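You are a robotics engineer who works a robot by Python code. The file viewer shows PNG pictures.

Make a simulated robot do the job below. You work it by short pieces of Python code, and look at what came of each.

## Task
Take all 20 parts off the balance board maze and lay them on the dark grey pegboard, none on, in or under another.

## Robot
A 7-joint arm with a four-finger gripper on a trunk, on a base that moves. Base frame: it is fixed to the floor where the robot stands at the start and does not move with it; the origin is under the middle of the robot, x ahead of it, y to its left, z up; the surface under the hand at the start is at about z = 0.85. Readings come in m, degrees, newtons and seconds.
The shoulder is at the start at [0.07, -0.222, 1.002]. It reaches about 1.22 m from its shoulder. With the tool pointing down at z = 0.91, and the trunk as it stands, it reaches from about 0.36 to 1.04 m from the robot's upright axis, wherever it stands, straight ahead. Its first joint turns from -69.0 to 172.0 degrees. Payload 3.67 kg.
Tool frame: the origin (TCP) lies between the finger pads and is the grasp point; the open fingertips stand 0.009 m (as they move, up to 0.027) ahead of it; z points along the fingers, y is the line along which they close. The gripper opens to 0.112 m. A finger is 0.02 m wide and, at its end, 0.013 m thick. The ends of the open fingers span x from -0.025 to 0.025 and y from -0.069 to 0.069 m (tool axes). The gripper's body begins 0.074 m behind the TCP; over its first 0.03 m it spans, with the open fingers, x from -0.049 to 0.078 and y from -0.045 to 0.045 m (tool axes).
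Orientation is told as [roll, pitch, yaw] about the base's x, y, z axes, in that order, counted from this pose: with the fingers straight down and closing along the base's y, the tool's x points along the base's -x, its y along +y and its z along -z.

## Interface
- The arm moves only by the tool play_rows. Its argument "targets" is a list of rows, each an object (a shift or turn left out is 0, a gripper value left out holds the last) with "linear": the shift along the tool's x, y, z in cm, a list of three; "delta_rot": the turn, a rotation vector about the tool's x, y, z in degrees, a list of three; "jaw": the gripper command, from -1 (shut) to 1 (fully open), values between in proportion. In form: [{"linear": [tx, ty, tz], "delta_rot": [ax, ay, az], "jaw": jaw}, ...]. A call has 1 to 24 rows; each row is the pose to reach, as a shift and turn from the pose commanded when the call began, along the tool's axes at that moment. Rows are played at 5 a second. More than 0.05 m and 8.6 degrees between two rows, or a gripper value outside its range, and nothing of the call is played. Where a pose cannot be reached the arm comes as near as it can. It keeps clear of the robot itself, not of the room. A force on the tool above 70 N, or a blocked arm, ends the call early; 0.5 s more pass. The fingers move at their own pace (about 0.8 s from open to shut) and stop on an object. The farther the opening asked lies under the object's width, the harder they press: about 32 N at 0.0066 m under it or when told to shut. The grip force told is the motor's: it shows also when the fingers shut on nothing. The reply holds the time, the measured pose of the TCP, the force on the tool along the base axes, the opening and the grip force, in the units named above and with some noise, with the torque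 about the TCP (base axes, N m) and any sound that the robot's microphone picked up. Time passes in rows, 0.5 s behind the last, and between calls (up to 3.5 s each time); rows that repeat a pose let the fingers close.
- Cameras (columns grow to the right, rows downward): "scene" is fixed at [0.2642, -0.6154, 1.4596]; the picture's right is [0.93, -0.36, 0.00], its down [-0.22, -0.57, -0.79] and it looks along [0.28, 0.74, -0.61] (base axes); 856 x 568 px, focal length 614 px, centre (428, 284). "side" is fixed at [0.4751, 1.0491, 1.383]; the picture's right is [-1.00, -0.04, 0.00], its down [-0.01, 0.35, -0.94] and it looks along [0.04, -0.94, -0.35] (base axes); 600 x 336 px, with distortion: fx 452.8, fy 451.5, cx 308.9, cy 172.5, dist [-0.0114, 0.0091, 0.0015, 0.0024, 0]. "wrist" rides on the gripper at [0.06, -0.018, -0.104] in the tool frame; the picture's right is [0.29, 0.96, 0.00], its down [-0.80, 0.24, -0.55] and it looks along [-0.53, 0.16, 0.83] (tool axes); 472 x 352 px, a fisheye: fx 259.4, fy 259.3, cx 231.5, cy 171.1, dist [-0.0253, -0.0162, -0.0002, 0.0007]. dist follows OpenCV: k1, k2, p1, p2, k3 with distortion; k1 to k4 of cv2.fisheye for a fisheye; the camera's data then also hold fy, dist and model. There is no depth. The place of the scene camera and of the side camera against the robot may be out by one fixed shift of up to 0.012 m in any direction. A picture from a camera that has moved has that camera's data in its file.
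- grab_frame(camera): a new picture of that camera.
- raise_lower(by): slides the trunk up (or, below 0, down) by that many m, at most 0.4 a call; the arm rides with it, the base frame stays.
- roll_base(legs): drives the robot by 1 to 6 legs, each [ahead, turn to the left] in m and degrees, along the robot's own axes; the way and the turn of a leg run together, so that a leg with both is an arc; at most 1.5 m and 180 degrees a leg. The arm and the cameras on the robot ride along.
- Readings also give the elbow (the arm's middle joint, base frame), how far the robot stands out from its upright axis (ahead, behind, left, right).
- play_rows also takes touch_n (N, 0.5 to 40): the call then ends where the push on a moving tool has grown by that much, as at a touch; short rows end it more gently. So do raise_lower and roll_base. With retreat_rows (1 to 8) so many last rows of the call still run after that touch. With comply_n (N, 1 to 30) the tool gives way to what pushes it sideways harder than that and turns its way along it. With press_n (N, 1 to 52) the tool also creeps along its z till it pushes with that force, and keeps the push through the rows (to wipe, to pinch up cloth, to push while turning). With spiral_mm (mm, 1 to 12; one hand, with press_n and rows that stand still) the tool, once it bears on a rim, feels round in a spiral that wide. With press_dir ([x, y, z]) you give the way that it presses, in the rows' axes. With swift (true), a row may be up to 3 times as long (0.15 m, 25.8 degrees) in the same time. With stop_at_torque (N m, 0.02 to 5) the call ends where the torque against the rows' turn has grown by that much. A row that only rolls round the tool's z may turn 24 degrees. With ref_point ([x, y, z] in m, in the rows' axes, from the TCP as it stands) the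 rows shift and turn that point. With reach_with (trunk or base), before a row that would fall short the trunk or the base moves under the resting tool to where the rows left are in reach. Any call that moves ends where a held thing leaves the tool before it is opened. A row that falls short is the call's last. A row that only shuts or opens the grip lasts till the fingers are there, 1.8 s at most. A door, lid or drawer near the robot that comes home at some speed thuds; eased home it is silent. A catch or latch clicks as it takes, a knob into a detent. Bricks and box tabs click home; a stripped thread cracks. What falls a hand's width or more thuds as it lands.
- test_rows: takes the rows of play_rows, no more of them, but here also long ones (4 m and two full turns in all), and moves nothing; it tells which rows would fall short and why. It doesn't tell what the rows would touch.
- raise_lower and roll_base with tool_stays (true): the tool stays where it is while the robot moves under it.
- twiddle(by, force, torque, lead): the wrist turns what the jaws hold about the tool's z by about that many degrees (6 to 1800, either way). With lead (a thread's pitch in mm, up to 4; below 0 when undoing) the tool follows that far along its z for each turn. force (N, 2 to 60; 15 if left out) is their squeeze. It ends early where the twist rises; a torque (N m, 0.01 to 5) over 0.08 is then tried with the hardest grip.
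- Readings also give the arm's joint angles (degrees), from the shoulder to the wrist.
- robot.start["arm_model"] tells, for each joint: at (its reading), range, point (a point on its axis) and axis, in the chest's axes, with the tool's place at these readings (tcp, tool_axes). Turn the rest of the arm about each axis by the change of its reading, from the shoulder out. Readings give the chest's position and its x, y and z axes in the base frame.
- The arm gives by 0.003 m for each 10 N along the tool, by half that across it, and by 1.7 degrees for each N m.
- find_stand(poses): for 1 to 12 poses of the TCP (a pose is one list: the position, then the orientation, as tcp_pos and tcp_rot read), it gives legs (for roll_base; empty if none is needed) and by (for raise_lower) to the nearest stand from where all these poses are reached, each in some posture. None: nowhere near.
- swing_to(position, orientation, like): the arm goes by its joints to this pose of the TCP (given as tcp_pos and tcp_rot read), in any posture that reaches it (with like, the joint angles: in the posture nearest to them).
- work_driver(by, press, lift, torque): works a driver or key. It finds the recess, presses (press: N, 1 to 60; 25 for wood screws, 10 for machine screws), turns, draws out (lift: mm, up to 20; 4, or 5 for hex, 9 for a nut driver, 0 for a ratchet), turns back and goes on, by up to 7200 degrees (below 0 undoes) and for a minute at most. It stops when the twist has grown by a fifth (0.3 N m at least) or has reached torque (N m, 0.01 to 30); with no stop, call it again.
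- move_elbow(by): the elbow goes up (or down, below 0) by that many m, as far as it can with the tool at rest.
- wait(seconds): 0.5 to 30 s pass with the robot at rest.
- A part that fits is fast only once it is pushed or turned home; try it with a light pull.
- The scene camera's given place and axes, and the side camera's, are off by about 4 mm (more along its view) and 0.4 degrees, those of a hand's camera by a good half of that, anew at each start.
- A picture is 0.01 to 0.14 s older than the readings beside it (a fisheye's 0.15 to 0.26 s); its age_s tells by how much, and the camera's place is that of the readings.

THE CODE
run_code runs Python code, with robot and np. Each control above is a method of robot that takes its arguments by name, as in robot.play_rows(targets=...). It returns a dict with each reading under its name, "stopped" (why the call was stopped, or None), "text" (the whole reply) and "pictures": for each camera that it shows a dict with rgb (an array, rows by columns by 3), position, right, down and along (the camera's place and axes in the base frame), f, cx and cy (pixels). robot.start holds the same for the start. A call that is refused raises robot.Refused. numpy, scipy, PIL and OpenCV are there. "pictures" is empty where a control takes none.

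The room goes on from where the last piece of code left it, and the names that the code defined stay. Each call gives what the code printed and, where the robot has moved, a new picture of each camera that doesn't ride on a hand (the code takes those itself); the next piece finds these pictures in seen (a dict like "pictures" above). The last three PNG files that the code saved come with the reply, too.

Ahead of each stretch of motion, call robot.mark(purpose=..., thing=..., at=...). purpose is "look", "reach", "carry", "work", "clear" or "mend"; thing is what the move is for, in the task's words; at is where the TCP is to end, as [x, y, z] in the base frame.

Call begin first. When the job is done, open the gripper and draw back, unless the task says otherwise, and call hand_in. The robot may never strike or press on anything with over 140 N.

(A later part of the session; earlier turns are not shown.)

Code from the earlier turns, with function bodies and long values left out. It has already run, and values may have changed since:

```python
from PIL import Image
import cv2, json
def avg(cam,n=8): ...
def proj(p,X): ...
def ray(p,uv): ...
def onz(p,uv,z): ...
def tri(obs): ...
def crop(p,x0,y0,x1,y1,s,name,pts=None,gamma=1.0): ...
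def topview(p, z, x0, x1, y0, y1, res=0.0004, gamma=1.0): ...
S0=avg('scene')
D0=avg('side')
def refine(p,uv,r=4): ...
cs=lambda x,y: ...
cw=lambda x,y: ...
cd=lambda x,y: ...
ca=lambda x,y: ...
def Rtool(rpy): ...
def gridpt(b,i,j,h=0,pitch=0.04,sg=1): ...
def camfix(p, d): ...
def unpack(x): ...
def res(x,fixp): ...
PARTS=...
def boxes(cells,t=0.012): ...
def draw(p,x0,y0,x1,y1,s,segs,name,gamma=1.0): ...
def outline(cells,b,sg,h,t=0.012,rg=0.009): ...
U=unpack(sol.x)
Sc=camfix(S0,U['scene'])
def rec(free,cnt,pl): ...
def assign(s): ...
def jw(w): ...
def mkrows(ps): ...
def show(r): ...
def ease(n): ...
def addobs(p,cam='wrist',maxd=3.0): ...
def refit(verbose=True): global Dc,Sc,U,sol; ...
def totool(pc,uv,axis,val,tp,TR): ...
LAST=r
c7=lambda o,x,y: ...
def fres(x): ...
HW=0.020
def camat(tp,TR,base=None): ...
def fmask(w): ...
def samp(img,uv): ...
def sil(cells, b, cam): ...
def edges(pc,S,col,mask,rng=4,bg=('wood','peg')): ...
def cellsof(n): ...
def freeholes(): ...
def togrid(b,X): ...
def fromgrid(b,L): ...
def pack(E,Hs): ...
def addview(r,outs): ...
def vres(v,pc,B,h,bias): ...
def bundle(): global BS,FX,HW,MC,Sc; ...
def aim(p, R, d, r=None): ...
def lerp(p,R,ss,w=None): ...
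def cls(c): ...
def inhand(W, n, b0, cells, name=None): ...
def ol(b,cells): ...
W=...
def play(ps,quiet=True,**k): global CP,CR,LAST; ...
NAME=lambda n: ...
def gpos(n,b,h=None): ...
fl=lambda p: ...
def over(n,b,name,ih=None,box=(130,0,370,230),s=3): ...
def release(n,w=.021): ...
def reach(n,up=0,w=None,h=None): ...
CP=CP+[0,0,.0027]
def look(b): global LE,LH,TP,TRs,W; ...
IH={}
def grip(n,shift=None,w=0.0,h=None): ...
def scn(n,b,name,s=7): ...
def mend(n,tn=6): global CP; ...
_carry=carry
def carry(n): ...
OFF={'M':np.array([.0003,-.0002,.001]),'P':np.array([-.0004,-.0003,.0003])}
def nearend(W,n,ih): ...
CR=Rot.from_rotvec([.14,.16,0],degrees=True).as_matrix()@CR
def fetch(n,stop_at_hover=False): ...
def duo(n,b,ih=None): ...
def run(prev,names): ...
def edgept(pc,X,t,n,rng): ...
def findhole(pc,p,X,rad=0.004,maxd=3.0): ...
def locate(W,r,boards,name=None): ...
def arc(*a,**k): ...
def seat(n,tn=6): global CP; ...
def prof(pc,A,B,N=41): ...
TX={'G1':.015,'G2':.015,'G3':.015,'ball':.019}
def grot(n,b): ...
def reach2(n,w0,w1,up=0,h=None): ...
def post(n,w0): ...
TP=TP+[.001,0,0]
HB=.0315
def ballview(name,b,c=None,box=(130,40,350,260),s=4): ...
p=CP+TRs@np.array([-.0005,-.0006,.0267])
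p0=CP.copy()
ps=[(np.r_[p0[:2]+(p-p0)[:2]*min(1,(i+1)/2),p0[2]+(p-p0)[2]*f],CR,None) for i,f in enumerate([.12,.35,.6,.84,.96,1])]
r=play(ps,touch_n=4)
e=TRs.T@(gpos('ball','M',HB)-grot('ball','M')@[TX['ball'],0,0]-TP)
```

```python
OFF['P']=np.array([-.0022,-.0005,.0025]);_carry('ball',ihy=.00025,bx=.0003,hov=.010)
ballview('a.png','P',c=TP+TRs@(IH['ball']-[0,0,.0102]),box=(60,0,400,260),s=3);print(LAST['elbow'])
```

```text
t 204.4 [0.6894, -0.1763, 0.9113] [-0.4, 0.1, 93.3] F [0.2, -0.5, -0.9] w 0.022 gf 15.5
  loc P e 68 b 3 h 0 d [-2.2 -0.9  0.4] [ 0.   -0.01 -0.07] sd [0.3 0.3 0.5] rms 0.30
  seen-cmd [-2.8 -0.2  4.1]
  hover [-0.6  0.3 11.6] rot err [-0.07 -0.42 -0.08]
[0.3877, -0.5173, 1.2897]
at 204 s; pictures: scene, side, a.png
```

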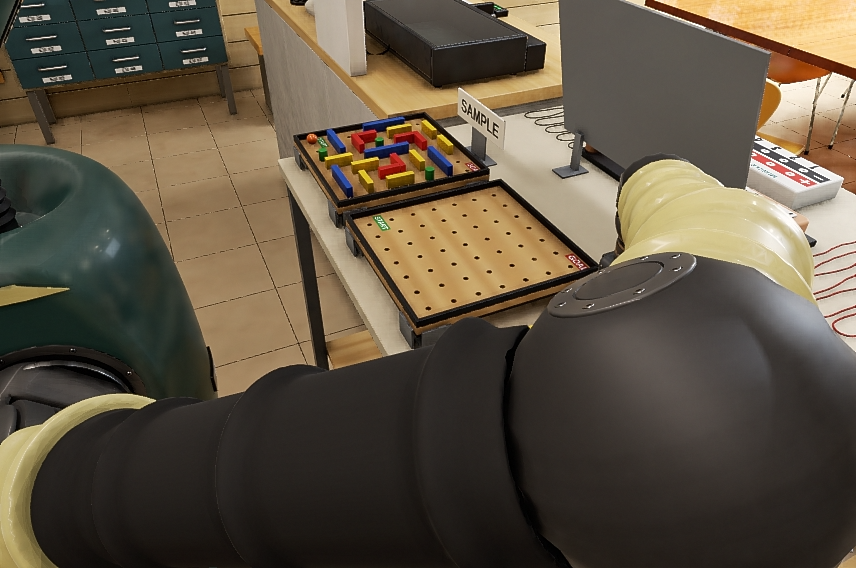

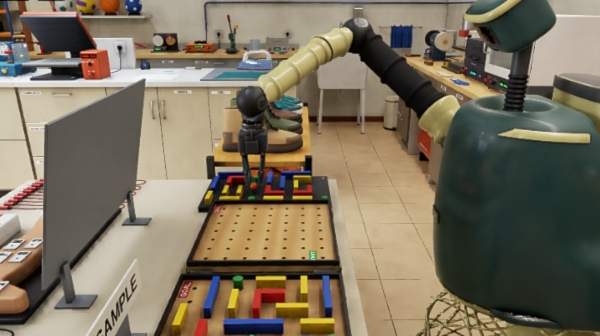

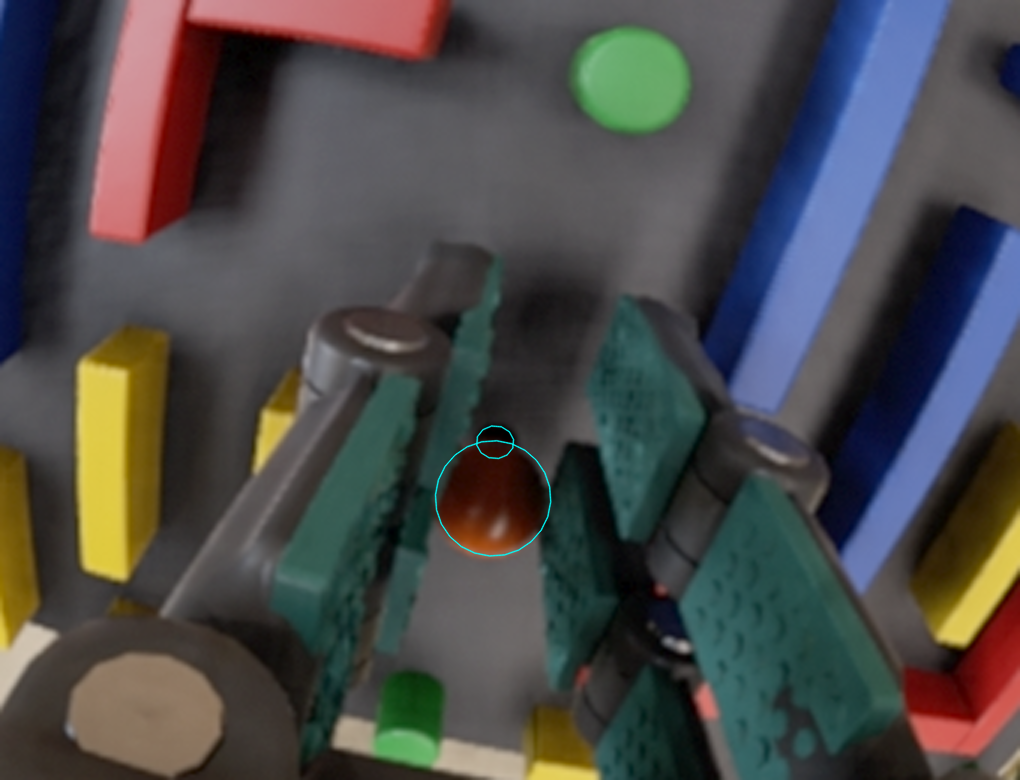

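```python
OFF['P']=np.array([-.0025,-.0004,.0035]);ok=seat('ball',tn=3);print(ok)
ballview('a.png','P',box=(130,40,350,260),s=3)
```

```text
STOP: stopped in row 6: the force on the tool changed by as much as was aske
t 206.2 [0.6909, -0.1774, 0.8999] [-0.4, 0.0, 93.3] F [-1.0, 1.4, 0.7] w 0.022 gf 15.4
  loc P e 58 b 2 h 0 d [-2.  -0.3 -0.2] [-0.   -0.01 -0.04] sd [0.3 0.3 0.5] rms 0.29
  seen-cmd [-1.6 -0.5 -0.2]
  seat [ 1.1 -0.2 -0.4]
True
at 206 s; pictures: scene, side, a.png
```

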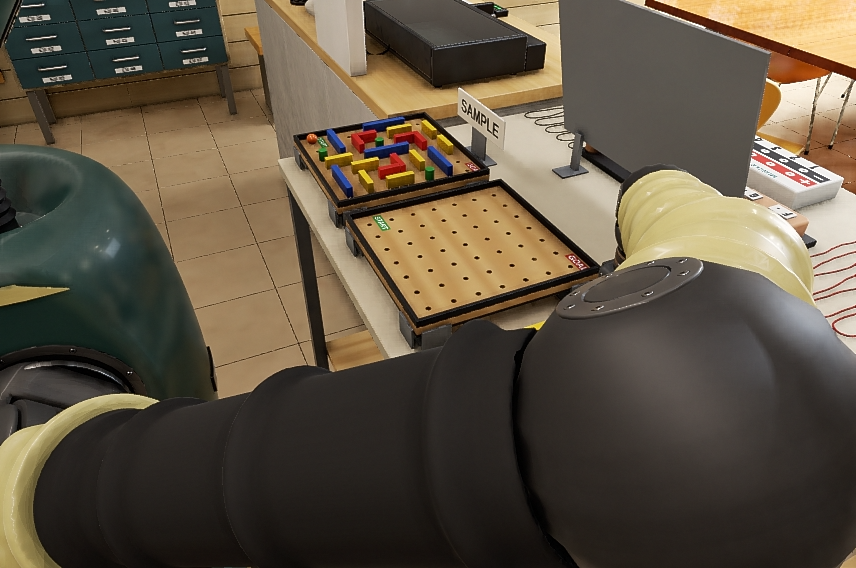

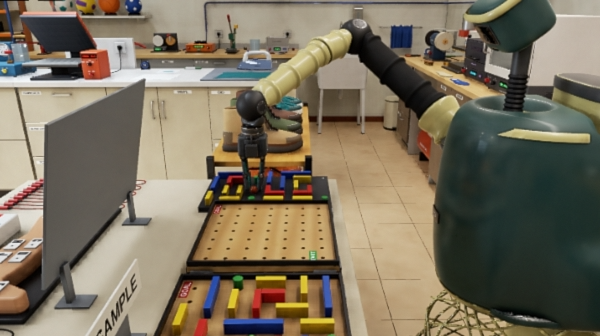

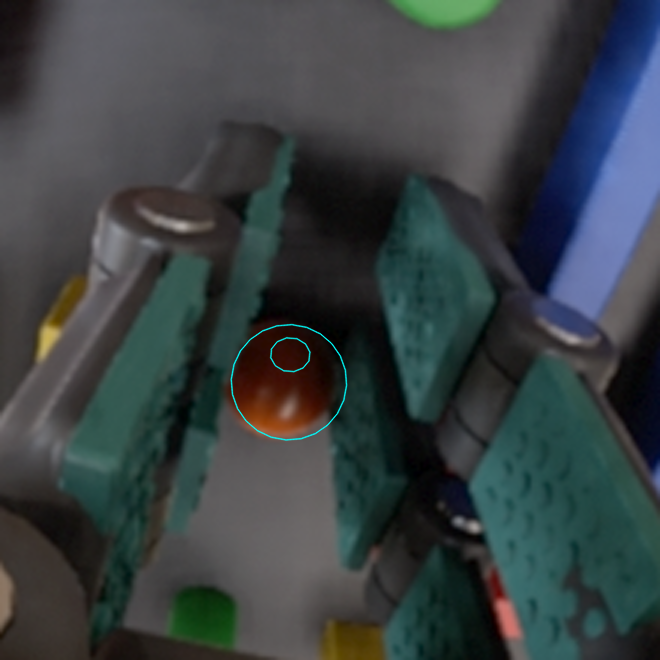

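```python
release('ball',.029);look('P');ballview('b.png','P',box=(130,40,350,260),s=3)
c=proj(camat(TP,TRs,W),gpos('ball','P',.0102))[0].astype(int);col=W['rgb'][c[1]-4:c[1]+5,c[0]-4:c[0]+5].reshape(-1,3).mean(0);print(col)
if col[0]>1.4*col[1]:
    end=np.array([.60,.06,1.12]);robot.mark(purpose='clear',thing='orange ball of the maze',at=fl(end))
    p0=CP.copy();t=np.linspace(0,1,200)[:,None];a=p0+[0,0,.04];b=p0+[0,0,.17]
    P=np.concatenate([p0+(a-p0)*t,(1-t)**2*a+2*t*(1-t)*b+t*t*end]);S=np.r_[0,np.cumsum(np.linalg.norm(np.diff(P,axis=0),axis=1))]
    ps=[]
    for s_ in ease(15)*S[-1]:
        q=np.array([np.interp(s_,S,P[:,k]) for k in range(3)]);ps.append((q,CR,.029+.083*float(np.clip((q[2]-p0[2]-.06)/.08,0,1))))
    play(ps);print(LAST['elbow'])
    SF=avg('scene',6);crop(SF,410,275,780,530,4,'a.png',gamma=.75)
```

```text
t 206.8 [0.6914, -0.1769, 0.8995] [-0.4, 0.0, 93.3] F [-0.2, -0.3, 0.0] w 0.0289 gf 0.0
  loc P e 57 b 2 h 0 d [-1.9 -0.3 -0.4] [-0.01 -0.01 -0.04] sd [0.3 0.3 0.5] rms 0.28
  seen-cmd [-1.  -0.  -0.8]
[56.3333 14.4198  4.0123]
t 210.2 [0.5988, 0.0607, 1.1179] [0.0, 0.1, 93.4] F [0.2, -0.1, 0.5] w 0.1117 gf 0.1
[0.3676, -0.3563, 1.4046]
at 210 s; pictures: scene, side, b.png, a.png
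```

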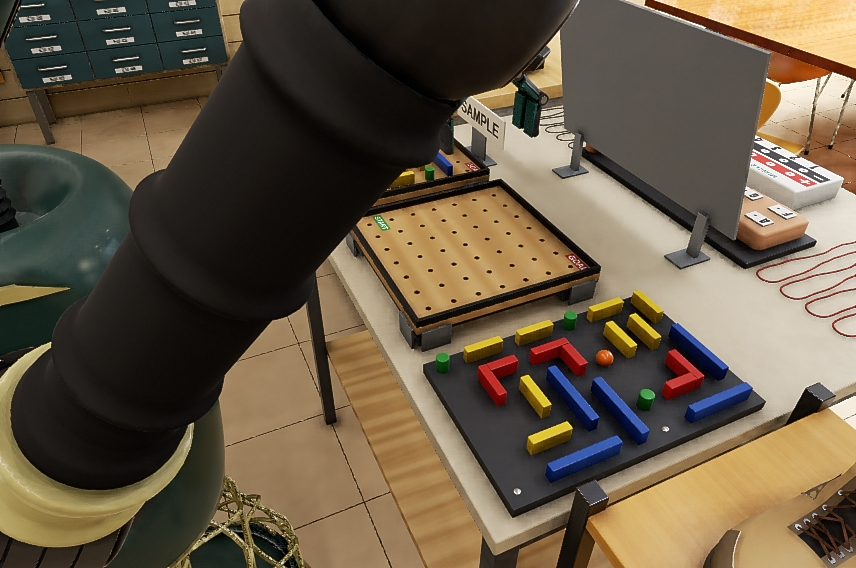

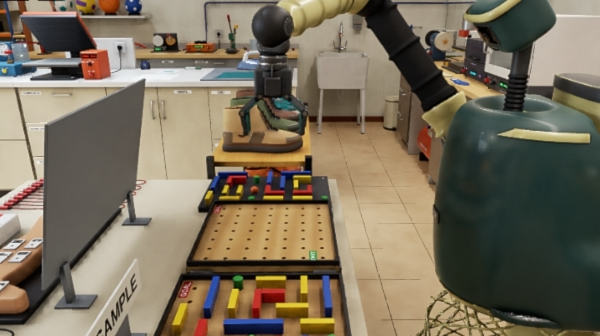

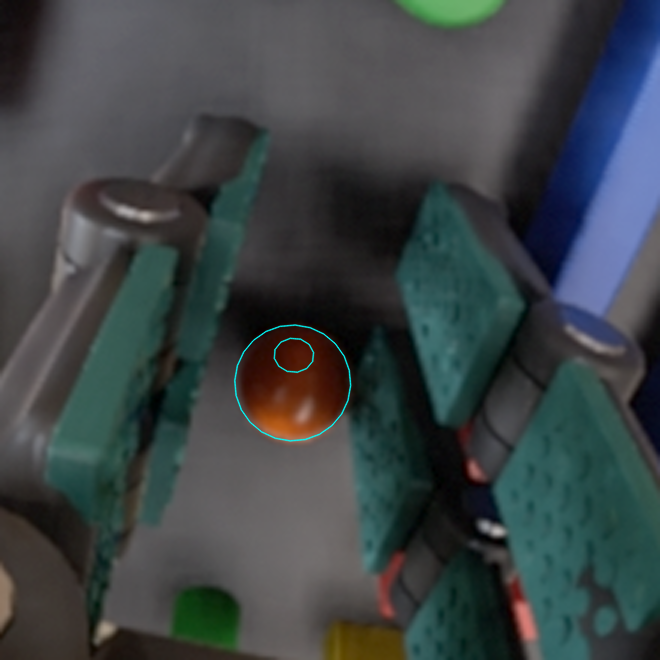

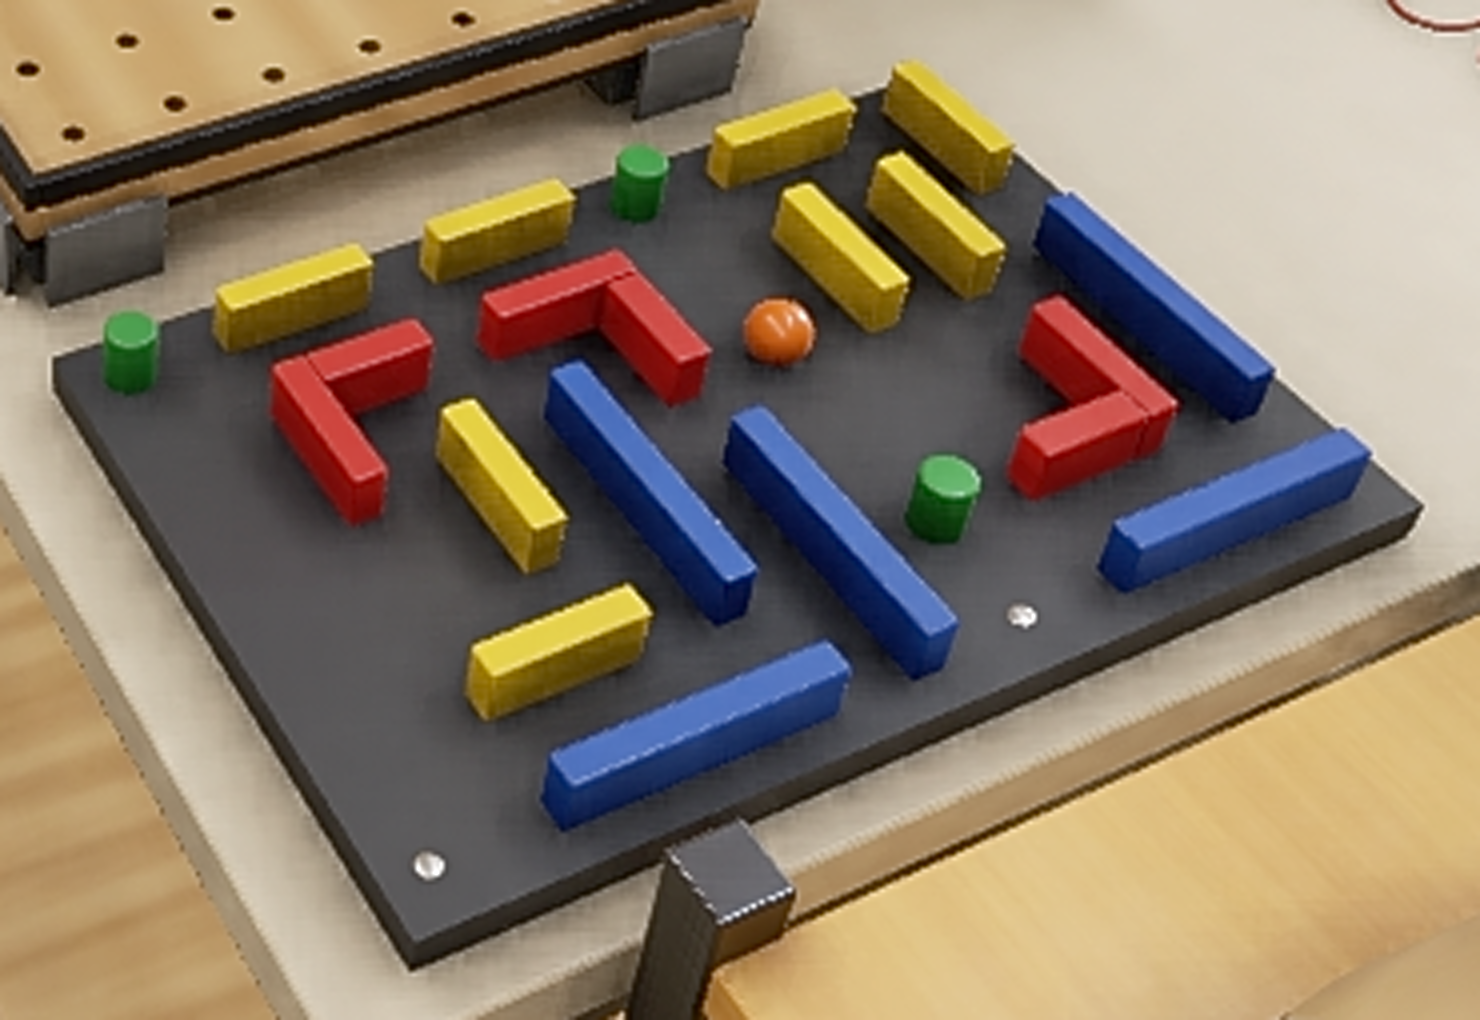

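```python
segs=[]
for n in PARTS:
    if n!='ball': segs+=outline(cellsof(n),U['P'],1,HW)
draw(camfix(SF,U['scene']),410,275,780,530,4,segs,'a.png',.75)
print('ball px',proj(Sc,gpos('ball','P',.0102)),(410+779/4-.5,275+331/4-.5))
for c,uv in(((6,1),cs(1127,465)),((6,6),cs(817,176)),((2,6),cs(414,272))): print(c,refine(SF,uv,3)-refine(S0,uv,3))
WF=avg('wrist',3);DF=avg('side',4)
a=cv2.resize(WF['rgb'],None,fx=2,fy=2,interpolation=cv2.INTER_CUBIC);Image.fromarray(a).save('b.png')
print('sample maze change in side view',np.abs(DF['rgb'][275:336,160:350].astype(float)-D0['rgb'][275:336,160:350]).mean())
```

```text
ball px [[604.1617 357.5983]] (604.25, 357.25)
(6, 1) [0.4277 0.0329]
(6, 6) [ 0.3195 -0.0554]
(2, 6) [ 0.1785 -0.0957]
sample maze change in side view 1.5931550186942767
at 210 s; pictures: a.png, b.png
```

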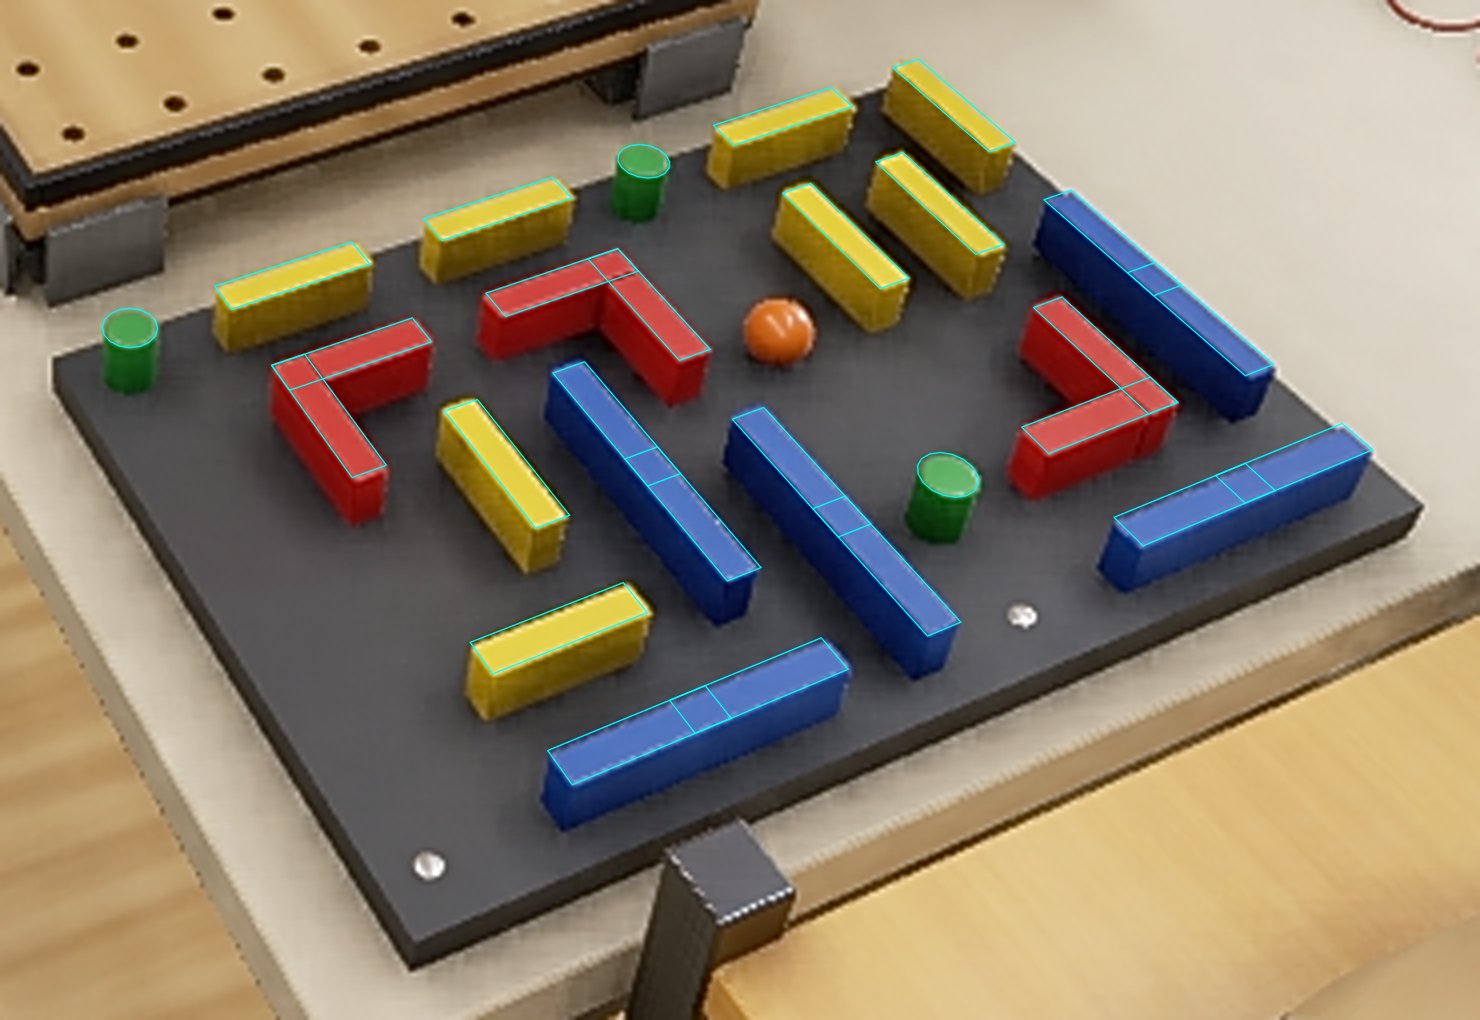

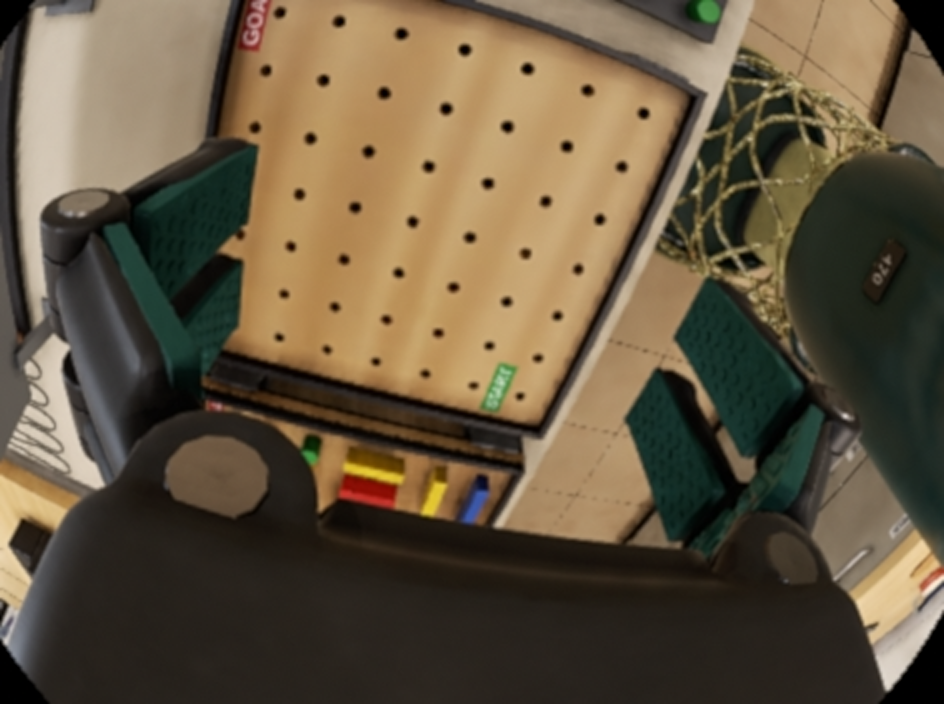

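Request:
hand_in()

```text
Handed in.
```

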